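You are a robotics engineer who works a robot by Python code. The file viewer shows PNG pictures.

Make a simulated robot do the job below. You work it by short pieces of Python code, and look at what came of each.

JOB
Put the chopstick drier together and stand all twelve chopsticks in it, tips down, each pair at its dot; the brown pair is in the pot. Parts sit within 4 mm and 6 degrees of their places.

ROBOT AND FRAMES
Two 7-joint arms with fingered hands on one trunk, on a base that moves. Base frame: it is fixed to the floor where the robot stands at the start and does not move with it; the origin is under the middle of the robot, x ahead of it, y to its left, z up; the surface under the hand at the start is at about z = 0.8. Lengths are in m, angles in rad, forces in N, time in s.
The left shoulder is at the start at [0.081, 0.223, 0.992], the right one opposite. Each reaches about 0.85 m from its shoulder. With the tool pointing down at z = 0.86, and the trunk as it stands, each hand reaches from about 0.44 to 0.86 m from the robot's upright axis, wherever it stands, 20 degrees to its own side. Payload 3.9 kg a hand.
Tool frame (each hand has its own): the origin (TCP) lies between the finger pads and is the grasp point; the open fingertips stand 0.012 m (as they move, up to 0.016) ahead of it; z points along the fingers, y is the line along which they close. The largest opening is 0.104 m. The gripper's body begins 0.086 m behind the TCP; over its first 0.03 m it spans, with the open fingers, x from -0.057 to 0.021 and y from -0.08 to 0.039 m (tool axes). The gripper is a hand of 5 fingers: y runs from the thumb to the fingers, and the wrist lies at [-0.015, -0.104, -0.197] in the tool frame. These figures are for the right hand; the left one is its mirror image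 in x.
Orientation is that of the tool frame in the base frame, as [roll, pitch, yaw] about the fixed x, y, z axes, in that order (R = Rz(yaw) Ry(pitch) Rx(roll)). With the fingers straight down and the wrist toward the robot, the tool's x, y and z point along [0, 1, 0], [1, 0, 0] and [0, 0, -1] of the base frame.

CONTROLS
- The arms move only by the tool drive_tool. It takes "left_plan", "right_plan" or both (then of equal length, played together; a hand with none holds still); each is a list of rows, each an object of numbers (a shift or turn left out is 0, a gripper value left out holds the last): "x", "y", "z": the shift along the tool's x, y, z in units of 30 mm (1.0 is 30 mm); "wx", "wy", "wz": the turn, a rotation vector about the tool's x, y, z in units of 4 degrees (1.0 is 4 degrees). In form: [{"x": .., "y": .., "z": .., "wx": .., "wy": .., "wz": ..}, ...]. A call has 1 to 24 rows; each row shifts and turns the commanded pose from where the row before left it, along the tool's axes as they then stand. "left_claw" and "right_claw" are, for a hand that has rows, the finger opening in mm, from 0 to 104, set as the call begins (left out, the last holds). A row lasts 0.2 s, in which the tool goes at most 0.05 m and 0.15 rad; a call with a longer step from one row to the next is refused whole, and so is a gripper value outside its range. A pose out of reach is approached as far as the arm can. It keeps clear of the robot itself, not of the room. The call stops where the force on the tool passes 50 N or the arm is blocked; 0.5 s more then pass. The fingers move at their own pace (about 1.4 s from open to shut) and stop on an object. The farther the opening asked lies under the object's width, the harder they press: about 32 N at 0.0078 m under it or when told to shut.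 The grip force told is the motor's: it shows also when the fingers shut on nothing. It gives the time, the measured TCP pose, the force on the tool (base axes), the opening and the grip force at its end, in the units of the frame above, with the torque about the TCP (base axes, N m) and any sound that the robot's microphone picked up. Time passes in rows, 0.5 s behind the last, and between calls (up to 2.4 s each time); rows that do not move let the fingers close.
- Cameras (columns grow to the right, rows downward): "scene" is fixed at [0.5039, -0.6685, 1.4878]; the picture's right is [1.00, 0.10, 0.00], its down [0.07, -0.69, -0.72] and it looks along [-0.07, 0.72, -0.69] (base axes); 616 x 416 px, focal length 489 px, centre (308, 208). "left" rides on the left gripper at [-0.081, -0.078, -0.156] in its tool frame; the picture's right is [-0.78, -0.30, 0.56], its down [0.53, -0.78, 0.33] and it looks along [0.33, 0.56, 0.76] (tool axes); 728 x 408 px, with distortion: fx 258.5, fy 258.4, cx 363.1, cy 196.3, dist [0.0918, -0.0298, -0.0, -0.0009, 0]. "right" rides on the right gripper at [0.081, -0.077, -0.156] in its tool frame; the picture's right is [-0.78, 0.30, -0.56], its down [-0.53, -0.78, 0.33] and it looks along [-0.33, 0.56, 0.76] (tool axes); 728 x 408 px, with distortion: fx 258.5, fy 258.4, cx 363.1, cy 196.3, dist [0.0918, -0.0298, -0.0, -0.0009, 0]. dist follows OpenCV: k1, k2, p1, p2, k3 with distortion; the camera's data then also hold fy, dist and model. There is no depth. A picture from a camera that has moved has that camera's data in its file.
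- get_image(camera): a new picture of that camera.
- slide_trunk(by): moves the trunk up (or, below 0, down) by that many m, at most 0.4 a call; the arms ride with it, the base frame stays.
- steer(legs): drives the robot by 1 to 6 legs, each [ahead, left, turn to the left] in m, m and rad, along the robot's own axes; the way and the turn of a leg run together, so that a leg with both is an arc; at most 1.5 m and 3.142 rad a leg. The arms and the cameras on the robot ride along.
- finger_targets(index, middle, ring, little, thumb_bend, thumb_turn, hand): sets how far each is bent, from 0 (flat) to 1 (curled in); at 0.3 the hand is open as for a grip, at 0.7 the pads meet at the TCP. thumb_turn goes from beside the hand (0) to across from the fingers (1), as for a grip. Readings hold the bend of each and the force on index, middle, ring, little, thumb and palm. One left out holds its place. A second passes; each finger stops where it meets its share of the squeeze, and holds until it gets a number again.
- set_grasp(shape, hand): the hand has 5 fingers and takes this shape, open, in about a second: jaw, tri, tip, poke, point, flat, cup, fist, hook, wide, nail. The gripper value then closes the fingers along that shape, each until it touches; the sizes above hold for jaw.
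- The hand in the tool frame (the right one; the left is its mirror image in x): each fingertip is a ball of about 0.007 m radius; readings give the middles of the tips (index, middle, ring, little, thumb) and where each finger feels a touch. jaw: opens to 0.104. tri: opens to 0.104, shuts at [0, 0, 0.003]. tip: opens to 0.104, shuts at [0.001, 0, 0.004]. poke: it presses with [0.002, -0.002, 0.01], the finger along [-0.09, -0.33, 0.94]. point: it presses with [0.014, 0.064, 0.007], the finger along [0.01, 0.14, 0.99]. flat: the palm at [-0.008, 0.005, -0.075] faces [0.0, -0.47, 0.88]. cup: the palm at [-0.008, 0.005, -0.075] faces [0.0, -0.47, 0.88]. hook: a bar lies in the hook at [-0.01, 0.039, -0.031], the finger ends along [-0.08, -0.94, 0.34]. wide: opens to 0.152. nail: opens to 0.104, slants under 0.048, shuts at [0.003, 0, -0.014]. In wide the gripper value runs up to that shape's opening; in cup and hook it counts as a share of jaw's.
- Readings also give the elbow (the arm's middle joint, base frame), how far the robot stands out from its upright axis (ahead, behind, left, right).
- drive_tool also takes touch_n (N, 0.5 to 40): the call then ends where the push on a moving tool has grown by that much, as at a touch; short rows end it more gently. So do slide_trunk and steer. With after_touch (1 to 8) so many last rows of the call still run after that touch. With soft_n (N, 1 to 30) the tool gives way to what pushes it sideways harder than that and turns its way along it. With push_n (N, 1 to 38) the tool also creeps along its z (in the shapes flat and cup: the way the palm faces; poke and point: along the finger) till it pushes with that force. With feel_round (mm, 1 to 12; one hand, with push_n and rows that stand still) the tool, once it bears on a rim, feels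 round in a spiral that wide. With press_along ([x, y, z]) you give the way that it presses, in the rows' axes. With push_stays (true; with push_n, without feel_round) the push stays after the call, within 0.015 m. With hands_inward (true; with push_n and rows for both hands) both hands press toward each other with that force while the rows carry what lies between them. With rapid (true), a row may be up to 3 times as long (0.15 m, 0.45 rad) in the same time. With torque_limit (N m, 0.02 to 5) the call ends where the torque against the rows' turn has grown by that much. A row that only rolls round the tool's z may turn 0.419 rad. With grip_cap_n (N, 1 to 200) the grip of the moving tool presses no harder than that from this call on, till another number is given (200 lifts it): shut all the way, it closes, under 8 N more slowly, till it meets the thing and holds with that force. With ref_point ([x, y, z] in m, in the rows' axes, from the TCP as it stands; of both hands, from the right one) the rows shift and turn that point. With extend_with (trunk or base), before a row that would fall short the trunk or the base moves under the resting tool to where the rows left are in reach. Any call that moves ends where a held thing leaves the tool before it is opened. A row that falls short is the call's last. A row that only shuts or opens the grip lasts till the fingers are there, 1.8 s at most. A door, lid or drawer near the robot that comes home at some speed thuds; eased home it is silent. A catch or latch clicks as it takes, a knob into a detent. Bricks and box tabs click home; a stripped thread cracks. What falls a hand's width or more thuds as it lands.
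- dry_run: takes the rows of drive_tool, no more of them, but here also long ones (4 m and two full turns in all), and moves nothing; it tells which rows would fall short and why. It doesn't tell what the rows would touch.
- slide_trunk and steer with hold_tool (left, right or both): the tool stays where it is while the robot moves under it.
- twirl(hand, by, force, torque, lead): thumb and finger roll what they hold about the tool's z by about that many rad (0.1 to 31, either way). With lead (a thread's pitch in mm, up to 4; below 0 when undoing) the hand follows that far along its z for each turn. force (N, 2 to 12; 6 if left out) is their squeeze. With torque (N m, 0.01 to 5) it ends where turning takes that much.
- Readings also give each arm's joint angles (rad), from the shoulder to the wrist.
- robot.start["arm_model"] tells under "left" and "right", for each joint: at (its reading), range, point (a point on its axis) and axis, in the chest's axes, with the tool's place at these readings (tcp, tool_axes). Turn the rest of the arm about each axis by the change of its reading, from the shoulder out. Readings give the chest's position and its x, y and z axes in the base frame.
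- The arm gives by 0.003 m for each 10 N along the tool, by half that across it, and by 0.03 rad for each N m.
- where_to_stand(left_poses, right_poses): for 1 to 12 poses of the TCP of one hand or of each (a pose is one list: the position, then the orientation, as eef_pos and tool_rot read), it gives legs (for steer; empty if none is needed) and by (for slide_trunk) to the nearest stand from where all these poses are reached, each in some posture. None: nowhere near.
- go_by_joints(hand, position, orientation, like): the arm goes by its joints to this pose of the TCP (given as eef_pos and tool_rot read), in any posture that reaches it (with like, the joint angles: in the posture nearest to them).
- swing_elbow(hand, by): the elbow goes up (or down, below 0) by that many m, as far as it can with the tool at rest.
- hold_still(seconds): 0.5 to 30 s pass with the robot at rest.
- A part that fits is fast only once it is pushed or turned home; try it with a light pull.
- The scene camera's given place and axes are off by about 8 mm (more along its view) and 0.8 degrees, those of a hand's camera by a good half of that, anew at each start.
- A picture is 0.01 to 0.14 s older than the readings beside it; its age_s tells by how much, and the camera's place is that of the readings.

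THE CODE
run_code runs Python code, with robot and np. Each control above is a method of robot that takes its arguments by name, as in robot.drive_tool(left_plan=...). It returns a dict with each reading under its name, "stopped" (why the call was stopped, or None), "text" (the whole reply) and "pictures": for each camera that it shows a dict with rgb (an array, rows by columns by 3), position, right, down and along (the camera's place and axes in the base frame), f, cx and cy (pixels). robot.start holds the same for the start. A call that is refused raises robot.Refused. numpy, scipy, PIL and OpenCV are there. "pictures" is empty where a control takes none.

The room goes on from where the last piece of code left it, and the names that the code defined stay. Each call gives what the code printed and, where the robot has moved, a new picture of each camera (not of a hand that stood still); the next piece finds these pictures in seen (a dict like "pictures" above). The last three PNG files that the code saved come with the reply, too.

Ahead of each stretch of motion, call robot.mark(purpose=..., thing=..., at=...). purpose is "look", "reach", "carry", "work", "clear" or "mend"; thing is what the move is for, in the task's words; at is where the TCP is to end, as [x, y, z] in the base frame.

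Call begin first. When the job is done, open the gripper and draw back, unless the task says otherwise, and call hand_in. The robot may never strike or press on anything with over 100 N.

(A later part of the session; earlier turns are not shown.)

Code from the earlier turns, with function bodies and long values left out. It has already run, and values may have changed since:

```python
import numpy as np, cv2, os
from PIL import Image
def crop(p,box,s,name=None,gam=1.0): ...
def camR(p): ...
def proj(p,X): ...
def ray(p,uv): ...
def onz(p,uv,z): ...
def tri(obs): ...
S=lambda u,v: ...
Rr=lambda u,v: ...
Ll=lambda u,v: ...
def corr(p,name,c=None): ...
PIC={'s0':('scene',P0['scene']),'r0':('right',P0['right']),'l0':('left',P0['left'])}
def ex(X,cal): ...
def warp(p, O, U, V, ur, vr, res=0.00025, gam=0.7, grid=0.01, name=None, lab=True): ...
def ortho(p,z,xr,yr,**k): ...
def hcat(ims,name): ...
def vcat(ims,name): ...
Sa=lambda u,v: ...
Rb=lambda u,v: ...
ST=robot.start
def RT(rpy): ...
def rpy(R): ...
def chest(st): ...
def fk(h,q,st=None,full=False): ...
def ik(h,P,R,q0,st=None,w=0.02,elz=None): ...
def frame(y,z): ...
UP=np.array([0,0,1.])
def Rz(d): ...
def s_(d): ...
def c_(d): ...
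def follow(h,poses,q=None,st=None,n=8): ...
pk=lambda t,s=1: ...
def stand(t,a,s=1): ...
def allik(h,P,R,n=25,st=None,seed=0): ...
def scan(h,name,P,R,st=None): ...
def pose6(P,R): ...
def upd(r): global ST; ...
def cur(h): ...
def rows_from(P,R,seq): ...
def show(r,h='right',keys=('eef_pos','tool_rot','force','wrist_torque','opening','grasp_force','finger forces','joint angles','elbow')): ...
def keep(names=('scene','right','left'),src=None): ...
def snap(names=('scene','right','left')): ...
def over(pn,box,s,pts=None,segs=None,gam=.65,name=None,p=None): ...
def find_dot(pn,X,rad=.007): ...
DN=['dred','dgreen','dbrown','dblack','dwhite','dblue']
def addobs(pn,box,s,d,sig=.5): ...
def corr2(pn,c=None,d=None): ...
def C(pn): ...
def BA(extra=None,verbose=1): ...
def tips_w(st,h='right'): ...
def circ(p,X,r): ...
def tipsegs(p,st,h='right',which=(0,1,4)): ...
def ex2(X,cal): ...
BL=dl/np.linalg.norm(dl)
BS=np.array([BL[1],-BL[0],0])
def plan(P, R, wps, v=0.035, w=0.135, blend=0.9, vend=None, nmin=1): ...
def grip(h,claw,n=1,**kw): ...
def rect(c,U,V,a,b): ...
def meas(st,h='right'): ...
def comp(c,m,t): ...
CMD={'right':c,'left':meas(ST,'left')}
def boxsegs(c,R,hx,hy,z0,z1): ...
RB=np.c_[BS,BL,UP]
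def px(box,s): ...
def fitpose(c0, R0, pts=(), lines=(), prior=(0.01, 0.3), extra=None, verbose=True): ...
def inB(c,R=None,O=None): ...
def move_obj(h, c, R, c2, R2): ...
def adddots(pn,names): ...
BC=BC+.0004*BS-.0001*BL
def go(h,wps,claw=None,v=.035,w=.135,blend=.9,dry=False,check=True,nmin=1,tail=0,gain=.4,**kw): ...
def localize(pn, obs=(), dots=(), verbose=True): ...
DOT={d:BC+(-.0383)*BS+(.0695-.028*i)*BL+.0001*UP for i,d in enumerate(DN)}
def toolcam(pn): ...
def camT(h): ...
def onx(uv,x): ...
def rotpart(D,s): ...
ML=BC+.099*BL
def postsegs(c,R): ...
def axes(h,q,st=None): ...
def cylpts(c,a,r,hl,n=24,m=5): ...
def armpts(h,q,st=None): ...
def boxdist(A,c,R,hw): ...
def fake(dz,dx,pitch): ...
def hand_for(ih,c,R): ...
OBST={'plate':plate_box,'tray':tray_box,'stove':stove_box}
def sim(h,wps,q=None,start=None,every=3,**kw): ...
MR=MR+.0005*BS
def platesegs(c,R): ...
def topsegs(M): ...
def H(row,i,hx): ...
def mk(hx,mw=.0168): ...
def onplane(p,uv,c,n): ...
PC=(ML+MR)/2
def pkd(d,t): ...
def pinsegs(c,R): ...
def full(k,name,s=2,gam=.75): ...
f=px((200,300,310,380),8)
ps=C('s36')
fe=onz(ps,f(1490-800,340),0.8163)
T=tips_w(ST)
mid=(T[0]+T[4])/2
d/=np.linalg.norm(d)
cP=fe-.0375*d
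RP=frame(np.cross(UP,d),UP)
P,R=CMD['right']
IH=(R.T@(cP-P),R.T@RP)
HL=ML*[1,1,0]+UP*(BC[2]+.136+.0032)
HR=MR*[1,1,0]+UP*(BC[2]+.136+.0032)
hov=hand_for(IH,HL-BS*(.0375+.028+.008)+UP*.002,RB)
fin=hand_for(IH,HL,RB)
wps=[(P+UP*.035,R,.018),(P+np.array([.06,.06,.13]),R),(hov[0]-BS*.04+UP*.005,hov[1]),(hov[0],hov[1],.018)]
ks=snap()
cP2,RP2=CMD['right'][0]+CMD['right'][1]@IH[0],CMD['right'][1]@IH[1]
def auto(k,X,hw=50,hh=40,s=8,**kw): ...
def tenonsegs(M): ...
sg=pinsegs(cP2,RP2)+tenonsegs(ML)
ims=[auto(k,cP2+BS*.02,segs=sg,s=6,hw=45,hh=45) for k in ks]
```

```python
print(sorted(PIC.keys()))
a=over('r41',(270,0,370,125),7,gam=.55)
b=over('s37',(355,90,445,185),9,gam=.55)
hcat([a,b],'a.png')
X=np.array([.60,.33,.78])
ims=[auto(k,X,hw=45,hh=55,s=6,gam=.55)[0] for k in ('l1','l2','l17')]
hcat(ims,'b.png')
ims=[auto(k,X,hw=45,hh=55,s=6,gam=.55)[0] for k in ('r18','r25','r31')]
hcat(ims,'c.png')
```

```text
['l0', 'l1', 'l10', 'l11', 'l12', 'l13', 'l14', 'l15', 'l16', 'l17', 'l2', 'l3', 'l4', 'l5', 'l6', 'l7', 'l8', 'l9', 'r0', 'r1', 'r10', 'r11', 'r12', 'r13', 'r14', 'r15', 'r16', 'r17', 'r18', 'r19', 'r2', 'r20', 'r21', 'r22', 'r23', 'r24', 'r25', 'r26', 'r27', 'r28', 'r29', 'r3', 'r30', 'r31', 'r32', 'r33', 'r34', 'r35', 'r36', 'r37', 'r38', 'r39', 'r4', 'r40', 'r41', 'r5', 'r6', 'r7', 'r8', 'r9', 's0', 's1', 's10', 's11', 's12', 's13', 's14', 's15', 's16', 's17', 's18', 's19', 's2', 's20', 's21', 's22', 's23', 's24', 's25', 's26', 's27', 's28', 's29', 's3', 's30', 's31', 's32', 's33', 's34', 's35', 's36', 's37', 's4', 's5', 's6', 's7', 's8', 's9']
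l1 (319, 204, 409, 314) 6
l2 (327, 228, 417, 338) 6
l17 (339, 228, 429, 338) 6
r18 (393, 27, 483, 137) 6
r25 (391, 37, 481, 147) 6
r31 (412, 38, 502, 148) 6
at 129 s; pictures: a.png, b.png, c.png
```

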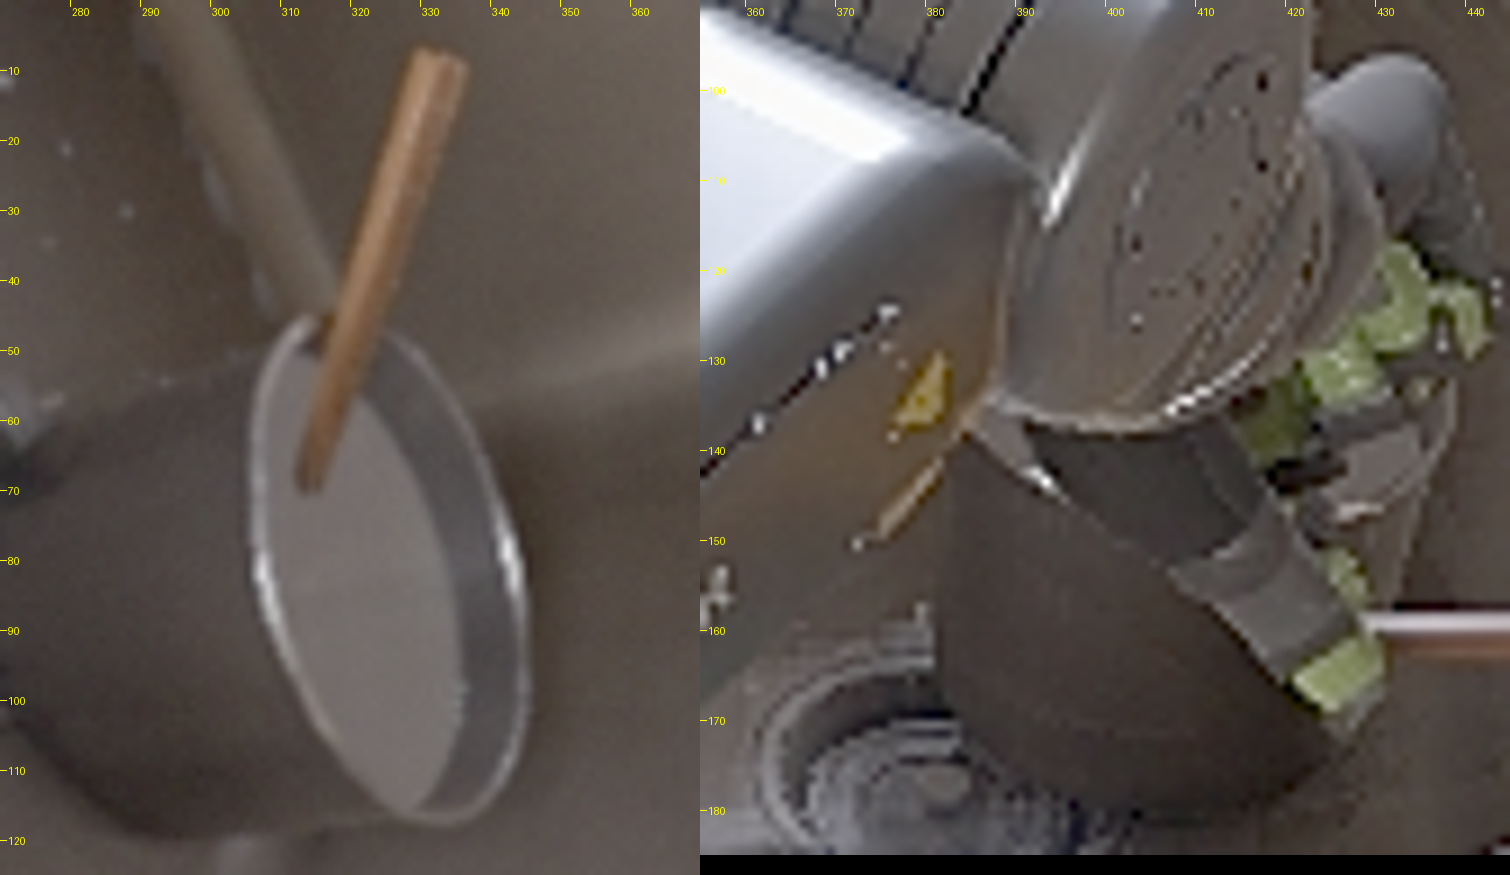

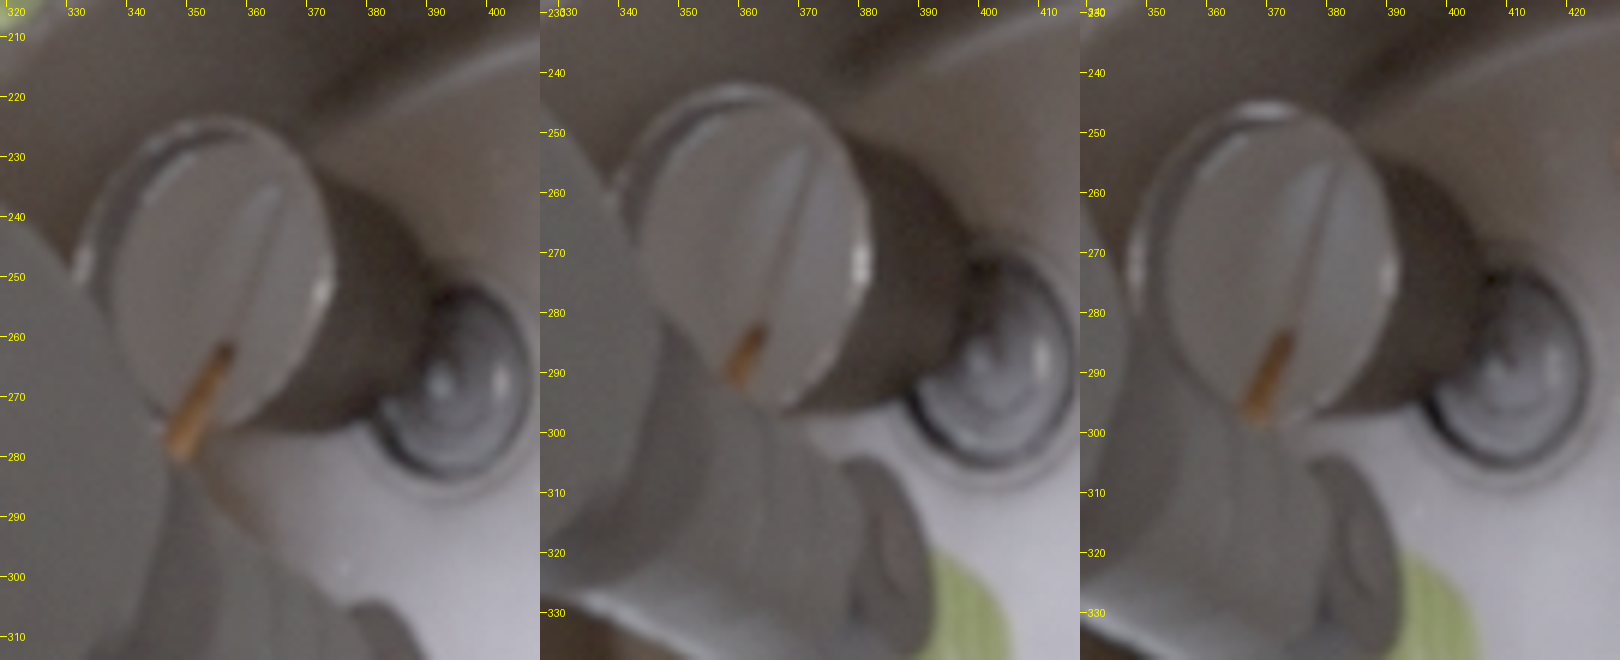

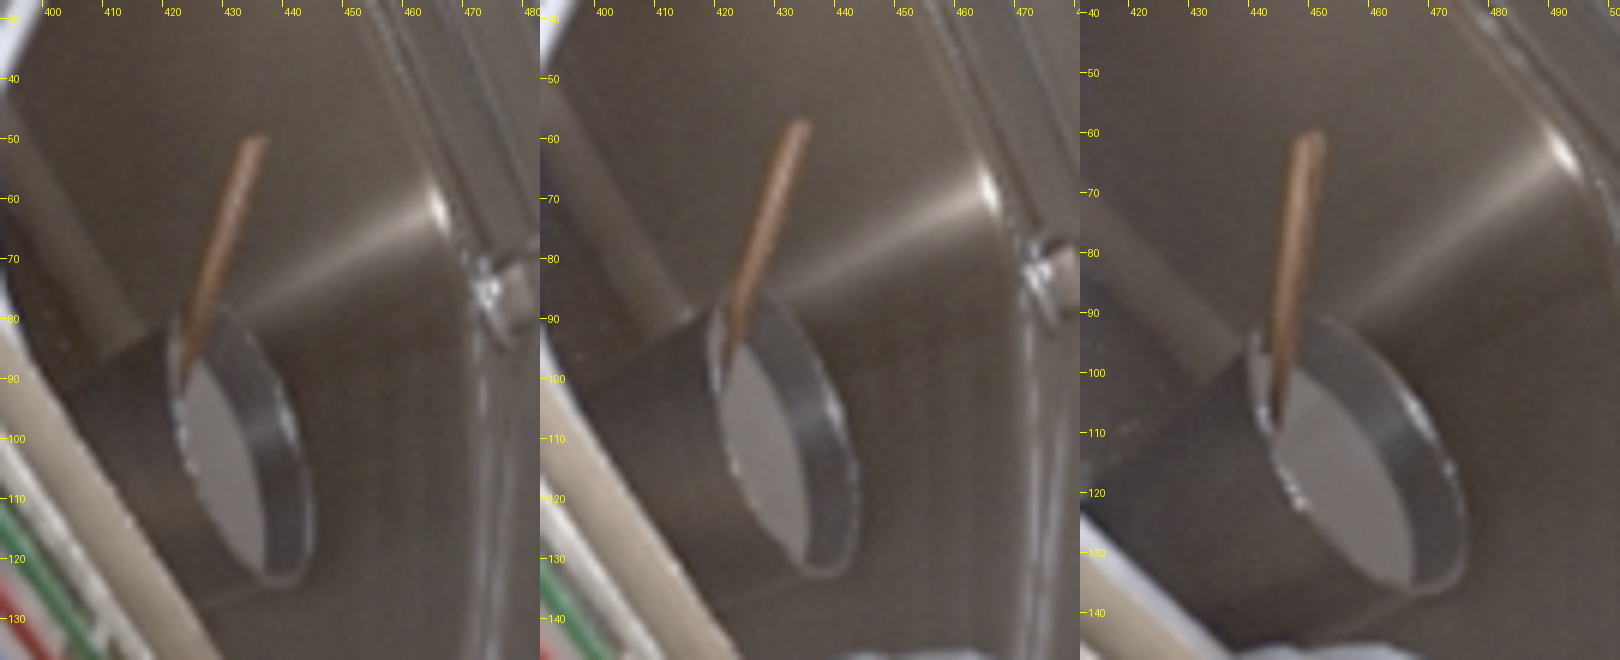

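```python
a=over('s36',(355,90,445,160),14,gam=.55,name='a.png')
localize('r41',dots=['red','green','brown','black'])
top,res=tri([(C('r41'),np.array([332.5,8.2])),(C('r18'),np.array([435.5,50])),(C('r25'),np.array([434.2,57.5])),(C('r31'),np.array([450.2,60.3])),(C('s36'),np.array([370.5,103.5]))]); print(top,res.round(1))
wat,res=tri([(C('r41'),np.array([314,69.3])),(C('l1'),np.array([356.5,262])),(C('l17'),np.array([372.5,284])),(C('l2'),np.array([363,283])),(C('s36'),np.array([396,136]))]); print(wat,res.round(1))
d=(wat-top); print(d/np.linalg.norm(d),np.linalg.norm(d), top+.24*d/np.linalg.norm(d))
# tap spout
print(tri([(C('r41'),np.array([461,42.])),(C('s36'),np.array([426.5,29.])),(C('r38'),np.array([537,85.]))]))
print(tri([(C('r41'),np.array([412,66.])),(C('s36'),np.array([438,63.])),(C('r38'),np.array([473,93.]))]))
```

```text
Traceback (most recent call last):
  File "code101", line 3, in <module>
    localize('r41',dots=['red','green','brown','black'])
    ~~~~~~~~^^^^^^^^^^^^^^^^^^^^^^^^^^^^^^^^^^^^^^^^^^^^
  File "code41", line 6, in localize
    o=find_dot(pn,DOT[d])
                  ~~~^^^
KeyError: 'red'
at 129 s; pictures: a.png
```

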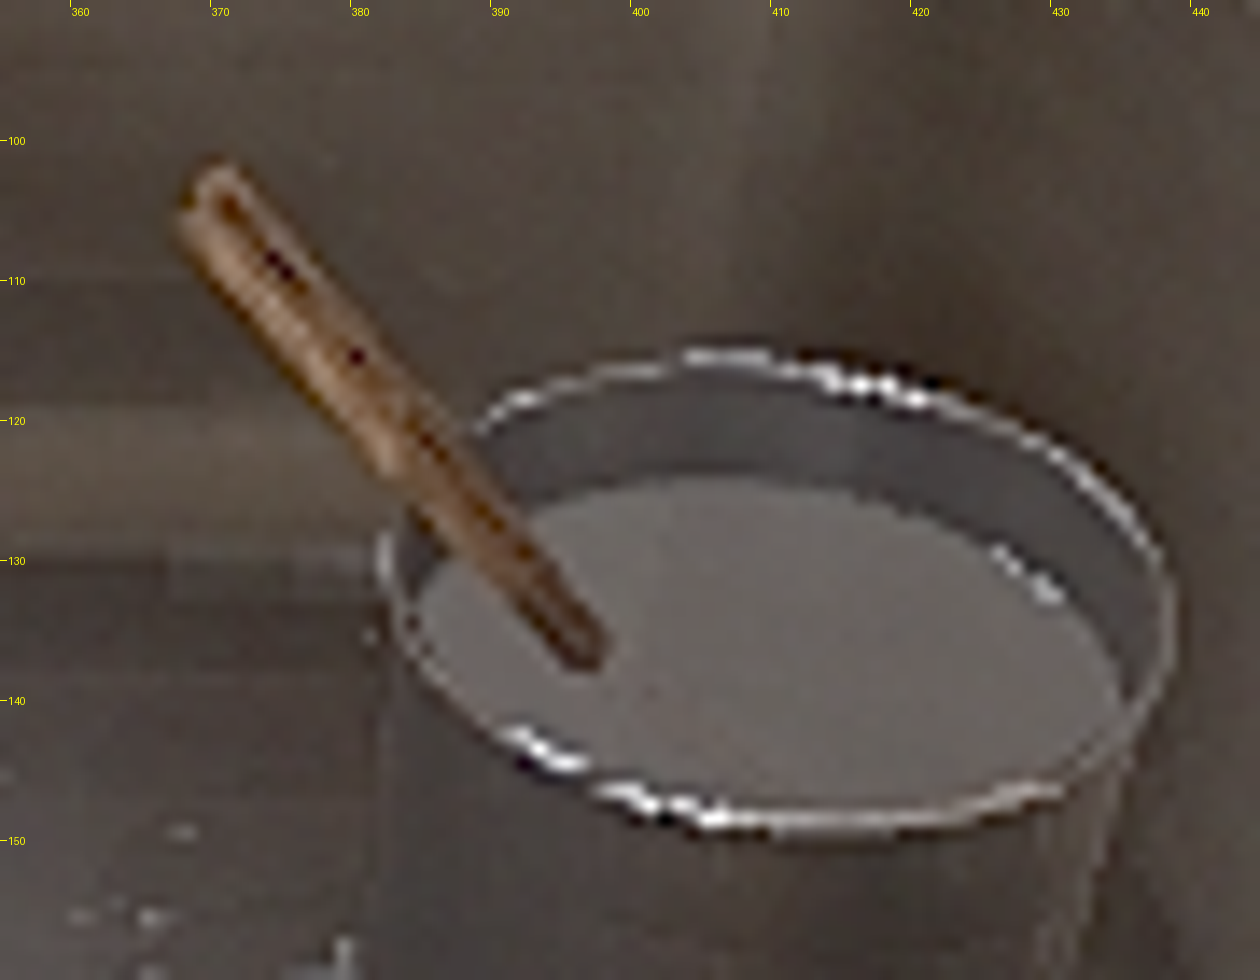

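```python
print(DOT,DN)
localize('r41',dots=DN[:4])
top,res=tri([(C('r41'),np.array([332.5,8.2])),(C('r18'),np.array([435.5,50])),(C('r25'),np.array([434.2,57.5])),(C('r31'),np.array([450.2,60.3])),(C('s36'),np.array([369.8,103.5]))]); print(top,res.round(1))
wat,res=tri([(C('r41'),np.array([314,69.3])),(C('l1'),np.array([356.5,262])),(C('l17'),np.array([372.5,284])),(C('l2'),np.array([363,283])),(C('s36'),np.array([396.8,136.8]))]); print(wat,res.round(1))
d=(wat-top); print(d/np.linalg.norm(d),np.linalg.norm(d), top+.24*d/np.linalg.norm(d))
# tap spout
print(tri([(C('r41'),np.array([461,42.])),(C('s36'),np.array([426.5,29.])),(C('r38'),np.array([537,85.]))]))
print(tri([(C('r41'),np.array([412,66.])),(C('s36'),np.array([438,63.])),(C('r38'),np.array([473,93.]))]))
```

```text
{'dred': array([ 0.7075, -0.048 ,  0.8294]), 'dgreen': array([ 0.713 , -0.0754,  0.8294]), 'dbrown': array([ 0.7185, -0.1029,  0.8294]), 'dblack': array([ 0.7241, -0.1303,  0.8294]), 'dwhite': array([ 0.7296, -0.1578,  0.8294]), 'dblue': array([ 0.7351, -0.1852,  0.8294])} ['dred', 'dgreen', 'dbrown', 'dblack', 'dwhite', 'dblue']
r41 4 pose fix [ 0.8  0.6 -0.2 -1.8  1.4 -0.2] res 0.6
[0.5572 0.4366 0.7735] [ 0.5 -0.2 -0.4 -0.3 -0.1  0.8  0.2  0.4 -0.6 -0.2]
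[0.639  0.4047 0.696 ] [-0.1 -0.3 -0.1  0.4  0.8 -0.3 -0.3  0.   0.6 -0.1]
[ 0.6985 -0.2723 -0.6617] 0.11705908102851081 [0.7249 0.3713 0.6146]
(array([0.6602, 0.392 , 1.    ]), array([ 0.2866,  0.8722, -1.115 , -0.5247, -0.4045, -0.2059]))
(array([0.7319, 0.5452, 0.8489]), array([-7.4393,  1.6046,  1.0196, -3.7102,  4.8903, -1.4021]))
at 129 s; pictures: none, as the robot has not moved
```

```python
BTOP=top; BD=(wat-top)/np.linalg.norm(wat-top)
def bandline(k,u0,u1,v0,v1,ch=2):
    a=np.asarray(C(k)['rgb']).astype(float); out=[]
    for u in range(u0,u1):
        col=a[v0:v1,u,ch]; j=col.argmax(); w=np.clip(col-(col[j]*.45+np.median(col)*.55),0,None); w[np.abs(np.arange(len(w))-j)>2]=0
        out.append((u+.5,v0+.5+(w*np.arange(len(w))).sum()/w.sum()))
    return np.array(out)
L=bandline('s37',432,461,154,166); print(L[::3].round(2),np.polyfit(L[:,0]-450,L[:,1],1))
# rear end from the right camera, in the drier's frame
pr=C('r41'); ps=C('s37')
OH=ML*[1,1,0]+UP*HL[2]
Pm,Rm=cur('right'); print('tcp read',inB(Pm,O=OH),'cmd',inB(CMD['right'][0],O=OH))
ct=camT('right'); Rv=np.c_[pr['right'],pr['down'],pr['along']]@np.c_[ct['right'],ct['down'],ct['along']].T; Pv=pr['position']-Rv@ct['position']; print('tcp vis',inB(Pv,O=OH))
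print('pin rear',inB(Pv+Rv@(IH[0]-.0375*IH[1][:,0]),O=OH),'front',inB(Pv+Rv@(IH[0]+.0375*IH[1][:,0]),O=OH))
T=Pv+np.array(ST['right_touch'][0])@Rv.T,Pv+np.array(ST['right_touch'][4])@Rv.T; print('touch',inB(T[0],O=OH),inB(T[1],O=OH))
pf=np.polyfit(L[:,0]-450,L[:,1],1)
for u in (426,450,470):
    uv=np.array([u,np.polyval(pf,u-450)])
    print(u,'if y=0:',inB(onplane(ps,uv,OH,BL),O=OH)-[0,0,3.2],' if z=+2:',inB(onz(ps,uv,HL[2]+.002+.0032),O=OH)-[0,0,3.2])
a=over('s37',(455,138,515,178),24,segs=tenonsegs(ML)+boxsegs(PC*[1,1,0]+UP*BC[2],RB,.028,.116,.124,.136),name='a.png',gam=.8)
```

```text
[[432.5  159.28]
 [435.5  159.22]
 [438.5  159.2 ]
 [441.5  159.18]
 [444.5  159.13]
 [447.5  159.11]
 [450.5  159.09]
 [453.5  159.07]
 [456.5  159.05]
 [459.5  159.04]] [ -0.0085 159.1009]
tcp read [-104.2    0.4    5.6] cmd [-105.1    0.2    5.3]
tcp vis [-107.7    1.     5.7]
pin rear [-112.9    0.9    2.6] front [-37.9   0.3   2.8]
touch [-105.8    5.2    1.4] [-107.8   -0.9    2.4]
426 if y=0: [-106.4    0.     3.8]  if z=+2: [-105.5    2.1    2. ]
450 if y=0: [-65.9   0.    0.9]  if z=+2: [-66.5  -1.3   2. ]
470 if y=0: [-31.7   0.   -1.6]  if z=+2: [-34.   -4.2   2. ]
at 129 s; pictures: a.png
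```

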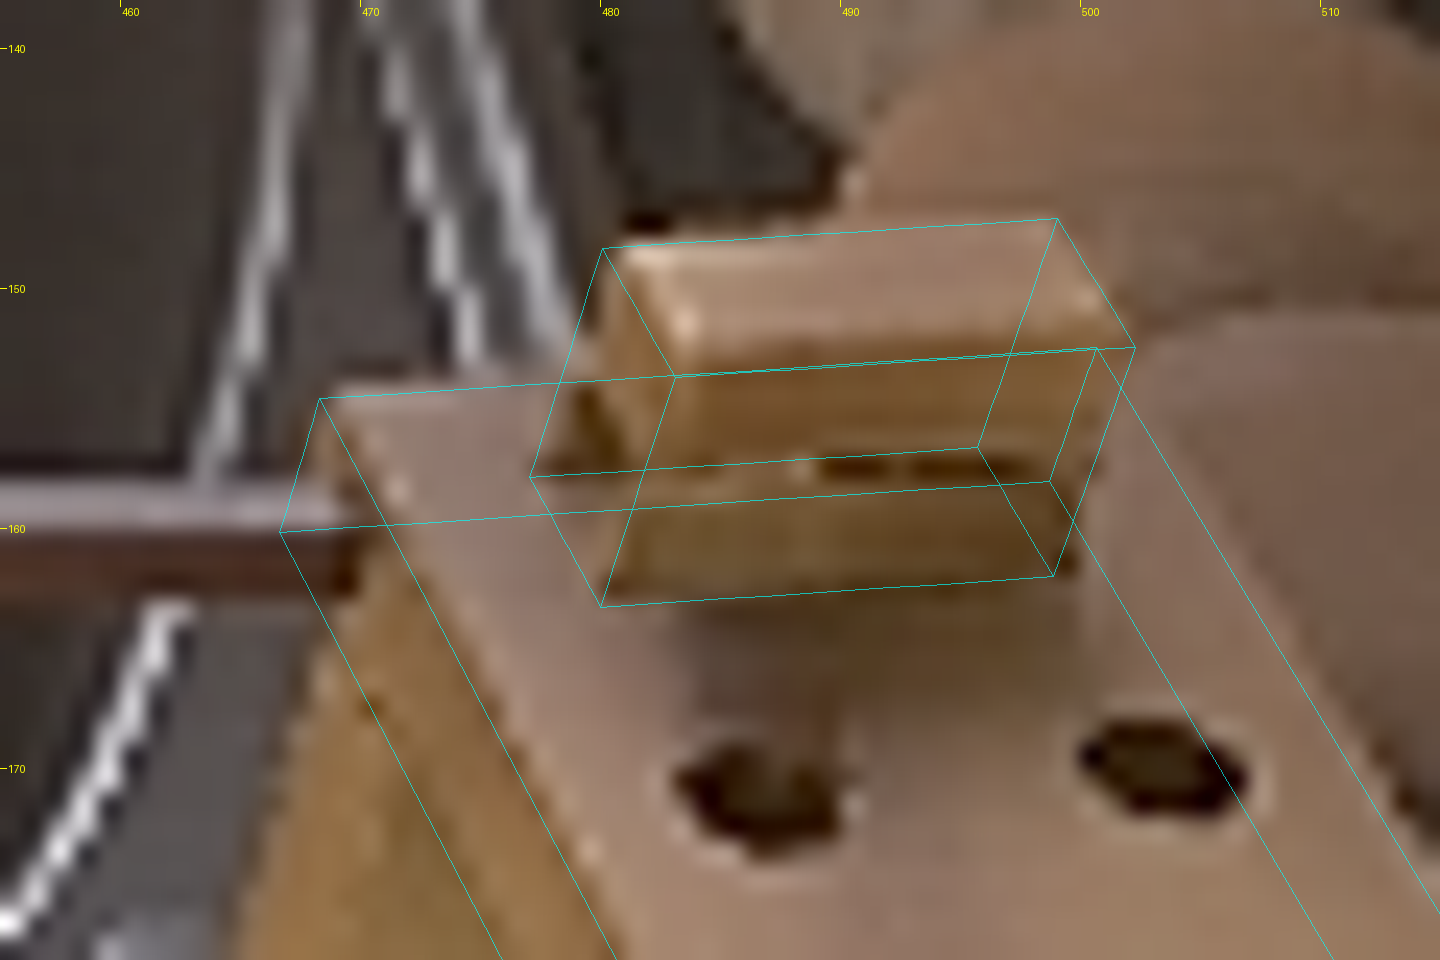

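```python
def pinpose(rear,front,O):
    a=O+RB@np.array(rear)/1000; b=O+RB@np.array(front)/1000; d=(b-a)/np.linalg.norm(b-a)
    y=np.cross(UP,d); y/=np.linalg.norm(y); return (a+b)/2,np.c_[d,y,np.cross(d,y)]
c0,R0=pinpose((-110,1.2,2.2),(-35,-2.5,2.2),OH)
c1,R1_=pinpose((-106,0.3,6),(-31,-0.3,6),OH); c2,R2_=pinpose((-96,0,5.5),(-21,0,5.5),OH); c3,R3_=pinpose((-95.5,0,0.3),(-20.5,0,0.3),OH)
w=[move_obj('right',c0,R0,c,R)+(s,) for c,R,s in ((c1,R1_,.006),(c2,R2_,.006),(c3,R3_,.003))]
r=go('right',w,blend=.5,touch_n=3,gain=0)
ks=snap()
print(ST['right_fingertips'][0],ST['right_fingertips'][4],ST.get('right_touch'))
a=over(ks[0],(415,135,515,185),16,name='a.png',gam=.7,segs=tenonsegs(ML)+pinsegs(c3,R3_))
over(ks[0],(415,135,515,185),16,name='b.png',gam=.7)
```

```text
t 130.7 rows 6 stopped:  | at [ 0.6508 -0.0309  0.9723] err mm [ 0.3 -0.8  0.4] deg [-0.11  0.06  0.01] F [-0.8, 0.3, -0.2] open 0.0001 ff [9.8, 0.0, 0.0, 0.1, 9.7, 0.1] q [ 1.4   0.52 -1.37  1.45  1.56 -0.84 -1.04] elbow [0.3677, -0.3721, 1.1314]
kept ['s38', 'r42', 'l18']
[0.0019, 0.009, 0.0048] [0.0009, -0.0069, 0.0027] [[0.002, 0.0051, 0.0044], None, None, None, [0.0004, -0.0016, 0.0035]]
at 131 s; pictures: scene, right, a.png, b.png
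```

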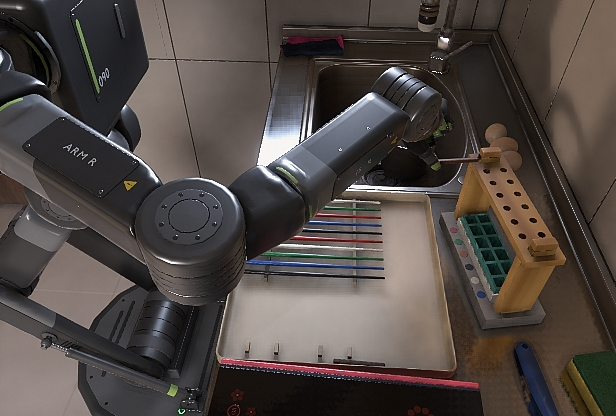

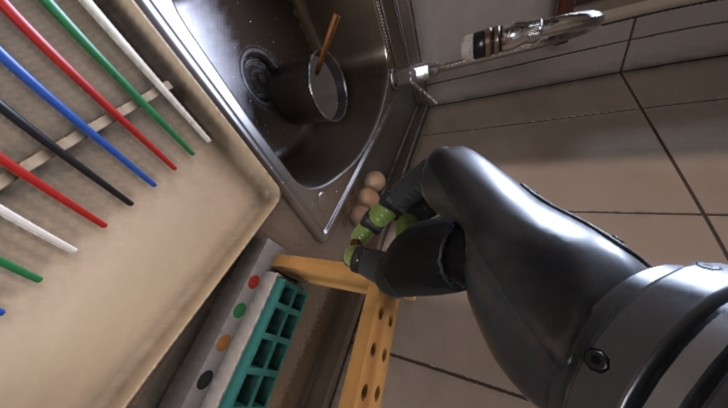

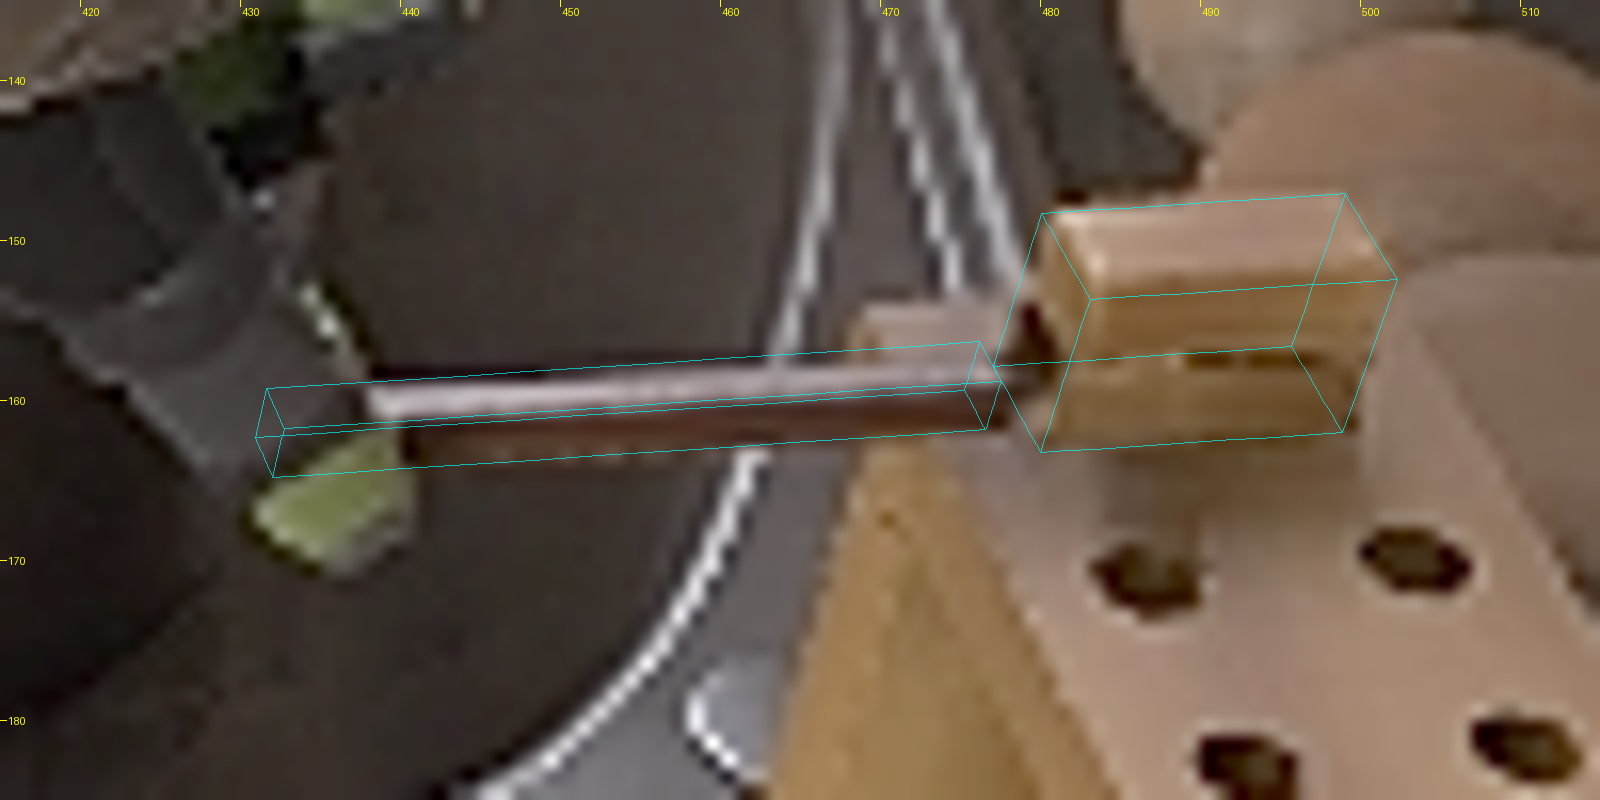

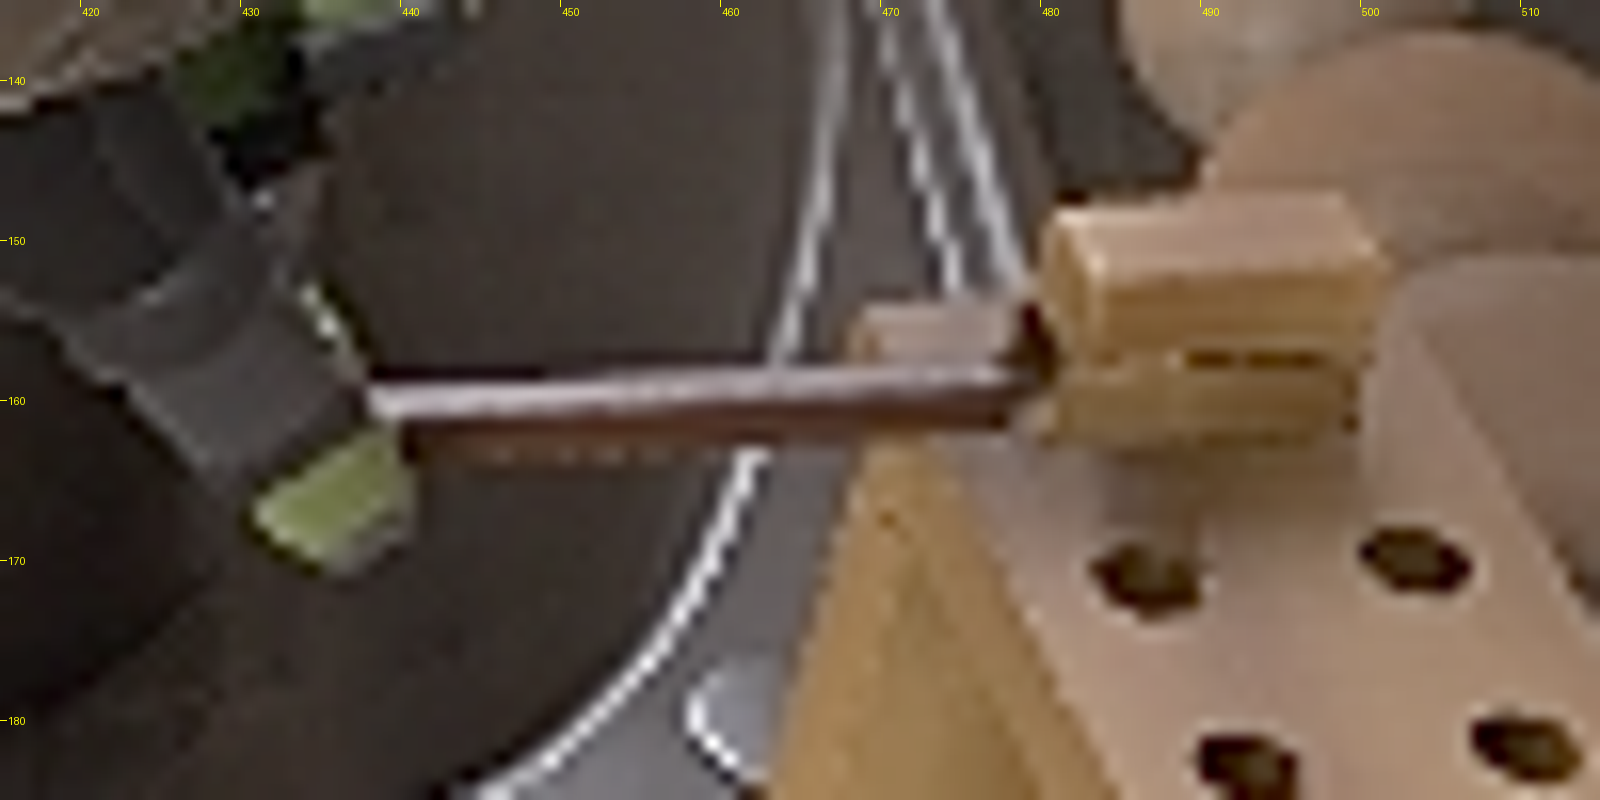

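```python
ps=C('s38')
L=bandline('s38',441,461,154,166); pf=np.polyfit(L[:,0]-450,L[:,1],1); print(pf)
# offset of the model in this part of the picture: edges of the cap and plate
def edgeoff(k,A,B,half=2.0,n=25,ch=None):
    p=C(k); a=np.asarray(p['rgb']).astype(np.float32); a=a.mean(2) if ch is None else a[...,ch]
    uv=proj(p,np.linspace(A,B,n)); d=uv[-1]-uv[0]; nrm=np.array([-d[1],d[0]])/np.linalg.norm(d)
    s=np.arange(-half,half+.01,.1); pr=np.array([cv2.remap(a,(uv[None,:,0]+t*nrm[0]-.5).astype(np.float32),(uv[None,:,1]+t*nrm[1]-.5).astype(np.float32),cv2.INTER_CUBIC).mean() for t in s])
    g=np.gradient(pr); j=np.abs(g).argmax(); w=np.clip(g*np.sign(g[j])-.4*abs(g[j]),0,None); return (s*w).sum()/w.sum(),nrm,g[j]*10
O=ML*[1,1,0]+UP*BC[2]; Q=lambda x,y,z:O+RB@np.array([x,y,z])/1000
for nm,A,B in (('cap top near',Q(-12,-7,156),Q(12,-7,156)),('cap top far',Q(-12,7,156),Q(-2,7,156)),('tenon foot',Q(-14,-7,136),Q(-9,-7,136)),('tenon foot2',Q(0,-7,136),Q(14,-7,136)),('plate end',Q(-26,17,136),Q(-20,17,136))):
    print(nm,edgeoff('s38',A,B))
OH2=OH
for nm,y,z in (('top far',3.2,3.2),('top near',-3.2,3.2),('bottom near',-3.2,-3.2)):
    for x0,x1 in ((-75,-50),(-27,-21)):
        print(nm,x0,edgeoff('s38',OH+RB@np.array([x0,y,z])/1000,OH+RB@np.array([x1,y,z])/1000))
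for u in (436,450,477):
    uv=np.array([u,np.polyval(pf,u-450)+.3]); print(u,inB(onz(ps,uv,HL[2]+.0032),O=OH))
print((proj(ps,OH+BL*.001)-proj(ps,OH)),(proj(ps,OH+UP*.001)-proj(ps,OH)))
```

```text
[ -0.0496 159.5967]
cap top near (np.float64(-1.1229080437487522), array([0.0656, 0.9978]), np.float32(-42.863388))
cap top far (np.float64(-0.21238441704263147), array([0.0647, 0.9979]), np.float32(104.386826))
tenon foot (np.float64(-0.039752066493772664), array([0.067 , 0.9978]), np.float32(11.373291))
tenon foot2 (np.float64(-0.45743150591145426), array([0.067 , 0.9978]), np.float32(-17.338638))
plate end (np.float64(-0.4147453424727332), array([0.0656, 0.9978]), np.float32(88.17833))
top far -75 (np.float64(0.590679115191894), array([0.0659, 0.9978]), np.float32(137.23778))
top far -27 (np.float64(1.952219007736382), array([0.0659, 0.9978]), np.float32(-47.727737))
top near -75 (np.float64(-1.7898471873204607), array([0.0663, 0.9978]), np.float32(134.07036))
top near -27 (np.float64(-0.0108056010913719), array([0.0663, 0.9978]), np.float32(-97.07956))
bottom near -75 (np.float64(-1.493900630401103), array([0.0668, 0.9978]), np.float32(13.420677))
bottom near -27 (np.float64(-0.11442963359553267), array([0.0668, 0.9978]), np.float32(55.963764))
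436 [-89.2  -0.4   3.2]
450 [-66.   -0.9   3.2]
477 [-21.   -2.1   3.2]
[[-0.2191 -0.3841]] [[ 0.1591 -0.473 ]]
at 131 s; pictures: none, as the robot has not moved
```

```python
c0,R0=pinpose((-93.5,0,0.3),(-18.5,-1.6,0.3),OH)
c1,R1_=pinpose((-93.3,0.2,0.5),(-18.3,0.1,0.5),OH); c2,R2_=pinpose((-88,0.2,0.6),(-13,0.1,0.6),OH)
w=[move_obj('right',c0,R0,c,R)+(s,) for c,R,s in ((c1,R1_,.001),(c2,R2_,.002))]
r=go('right',w,blend=.4,touch_n=2,gain=0,check=False)
ks=snap()
print(ST['right_fingertips'][0],ST['right_fingertips'][4],ST.get('right_touch'))
a=over(ks[0],(415,135,515,185),16,name='a.png',gam=.7,segs=tenonsegs(ML)+pinsegs(c2,R2_))
def diff(k1,k2,box,s,name):
    a=np.asarray(C(k1)['rgb']).astype(float); b=np.asarray(C(k2)['rgb']).astype(float)
    d=np.clip(128+2*(b-a*b.mean()/a.mean()),0,255).astype(np.uint8); im=Image.fromarray(d).crop(box); im=im.resize((im.width*s,im.height*s),Image.BICUBIC); im.save(name)
diff('s38',ks[0],(400,120,600,340),5,'b.png')
```

```text
t 131.8 rows 4 stopped:  | at [ 0.6552 -0.0309  0.9722] err mm [-0.6 -2.1 -0. ] deg [-0.13  0.23 -0.16] F [-0.5, -0.2, -0.3] open 0.0001 ff [9.8, 0.0, 0.1, 0.0, 9.8, 0.0] q [ 1.4   0.51 -1.36  1.42  1.59 -0.85 -1.09] elbow [0.3706, -0.3667, 1.1285]
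kept ['s39', 'r43', 'l19']
[0.0019, 0.009, 0.0048] [0.0009, -0.0069, 0.0027] [[0.0025, 0.0061, 0.0046], None, None, None, [0.0013, -0.0023, 0.0027]]
at 132 s; pictures: scene, right, a.png, b.png
```

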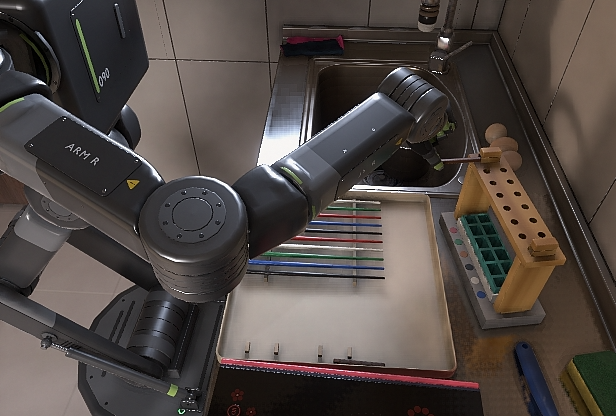

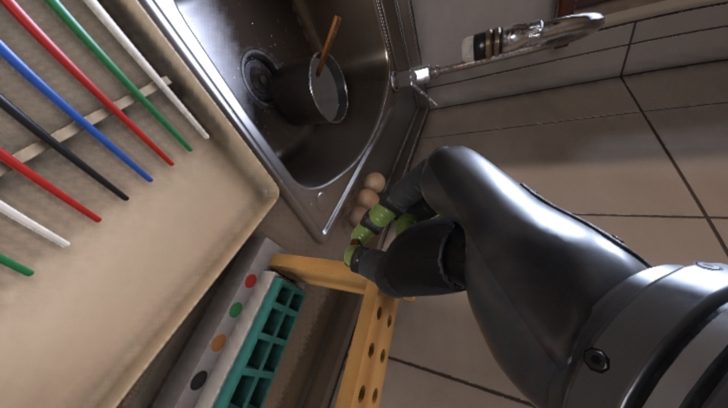

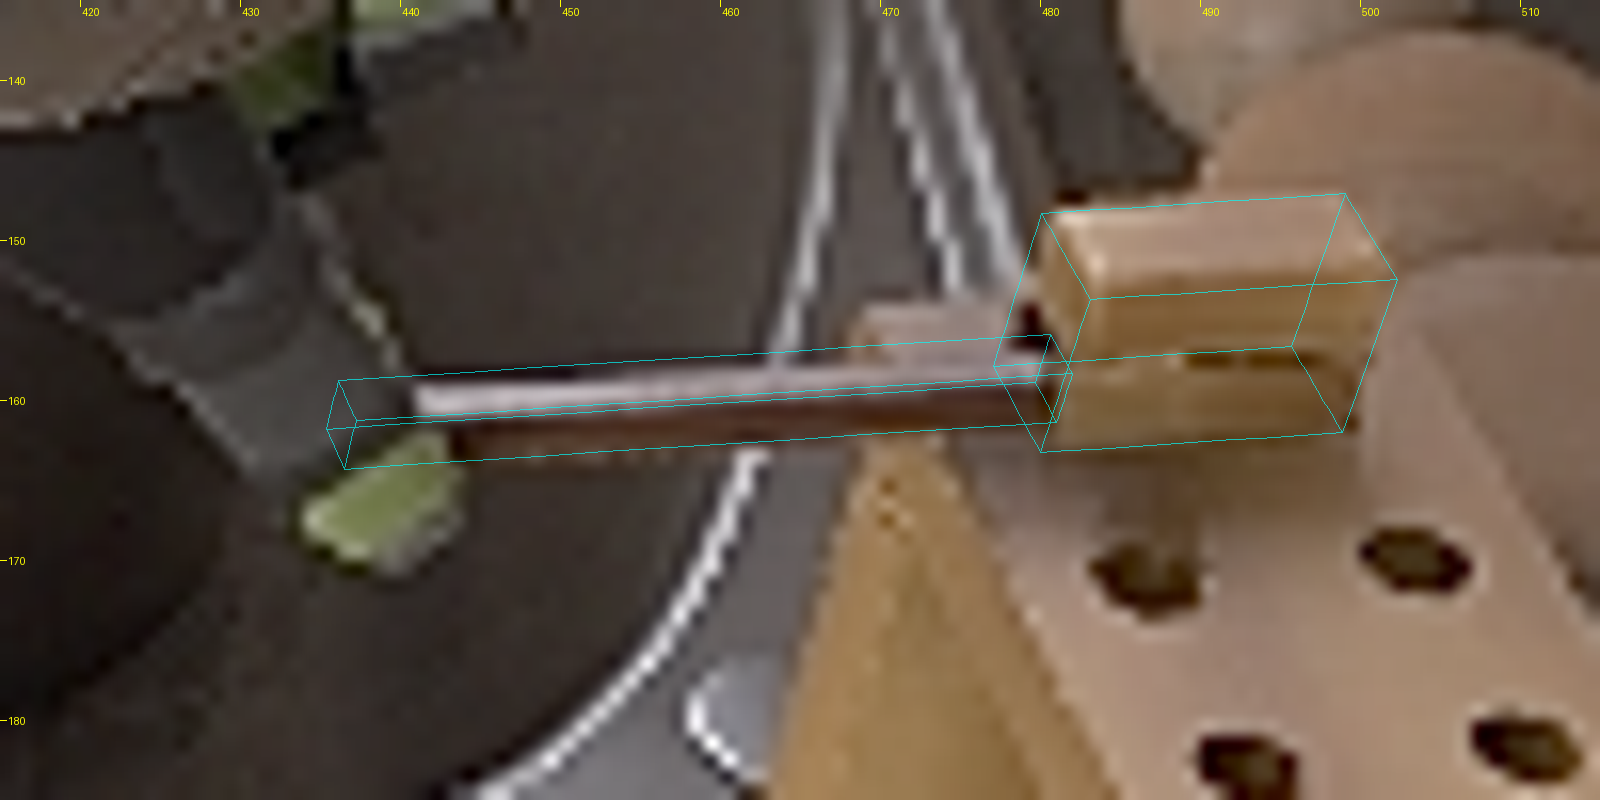

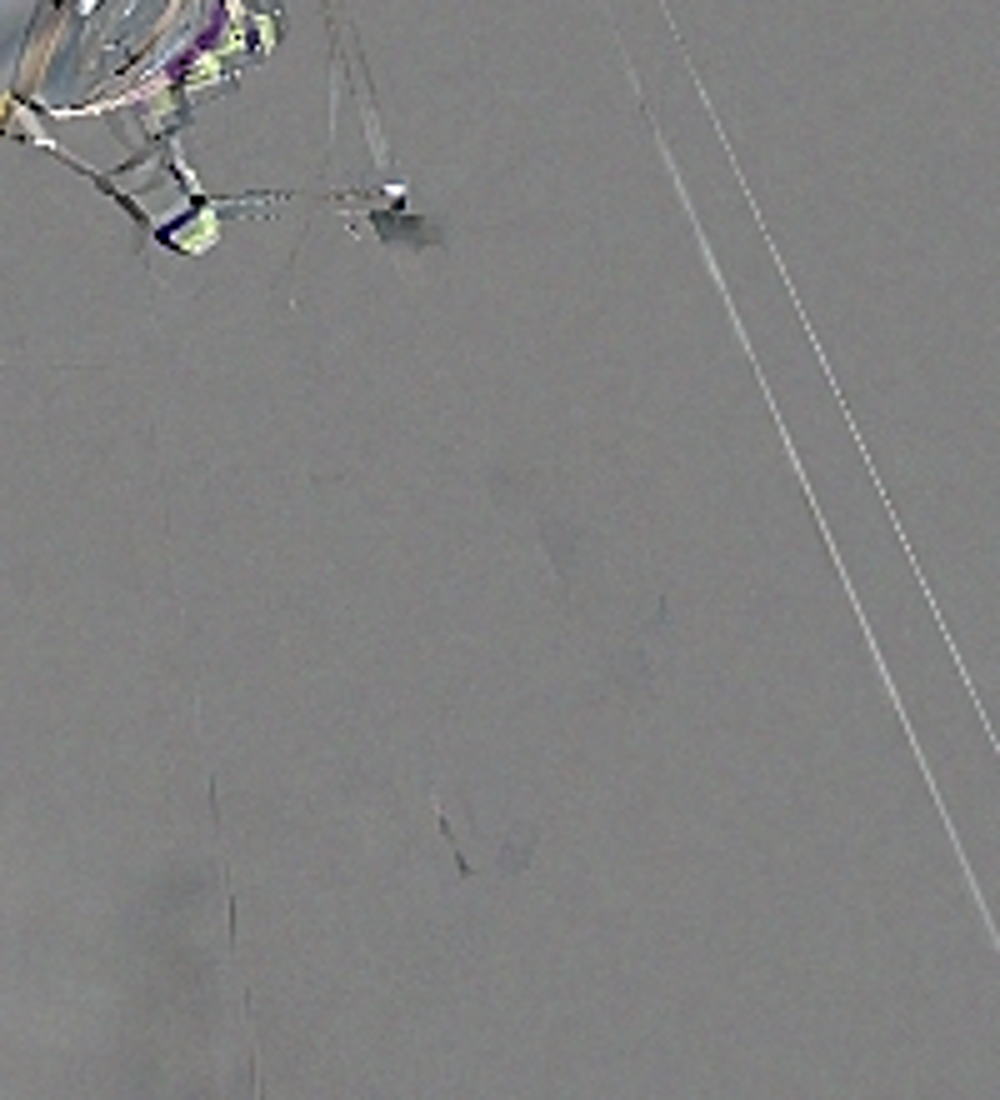

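```python
robot.mark(purpose='work',thing='pin',at=list(CMD['right'][0]+BS*.048))
P,R=CMD['right']
r=go('right',[(P+BS*.010+BL*.0006+UP*.0003,R,.004),(P+BS*.043+BL*.0008+UP*.0006,R,.005)],blend=.5,touch_n=2,gain=0)
ks=snap()
print(ST['right_fingertips'][0],ST['right_fingertips'][4],ST.get('right_touch'))
c2,R2_=pinpose((-45,0,0),(30,0,0),OH)
a=over(ks[0],(430,135,530,185),16,name='a.png',gam=.7,segs=pinsegs(c2,R2_))
diff('s38',ks[0],(400,120,600,340),5,'b.png')
over(ks[1],(320,215,420,315),9,name='c.png',gam=.6)
```

```text
t 133.6 rows 11 stopped: stopped in row 6 (right hand): the force on the tool changed by as much as was asked; the commanded pose now l | at [ 0.6694 -0.0262  0.9724] err mm [-28.4  -6.7  -0.4] deg [-0.12  0.18 -0.16] F [-0.6, 0.4, -0.5] open 0.0001 ff [9.7, 0.1, 0.0, 0.0, 10.1, 0.0] q [ 1.4   0.47 -1.35  1.34  1.61 -0.86 -1.14] elbow [0.3763, -0.3547, 1.1266]
kept ['s40', 'r44', 'l20']
[0.0019, 0.009, 0.0048] [0.0009, -0.0069, 0.0027] [[0.002, 0.0049, 0.0038], None, None, None, [0.0011, -0.003, 0.0033]]
at 134 s; pictures: scene, right, a.png, b.png, c.png
```

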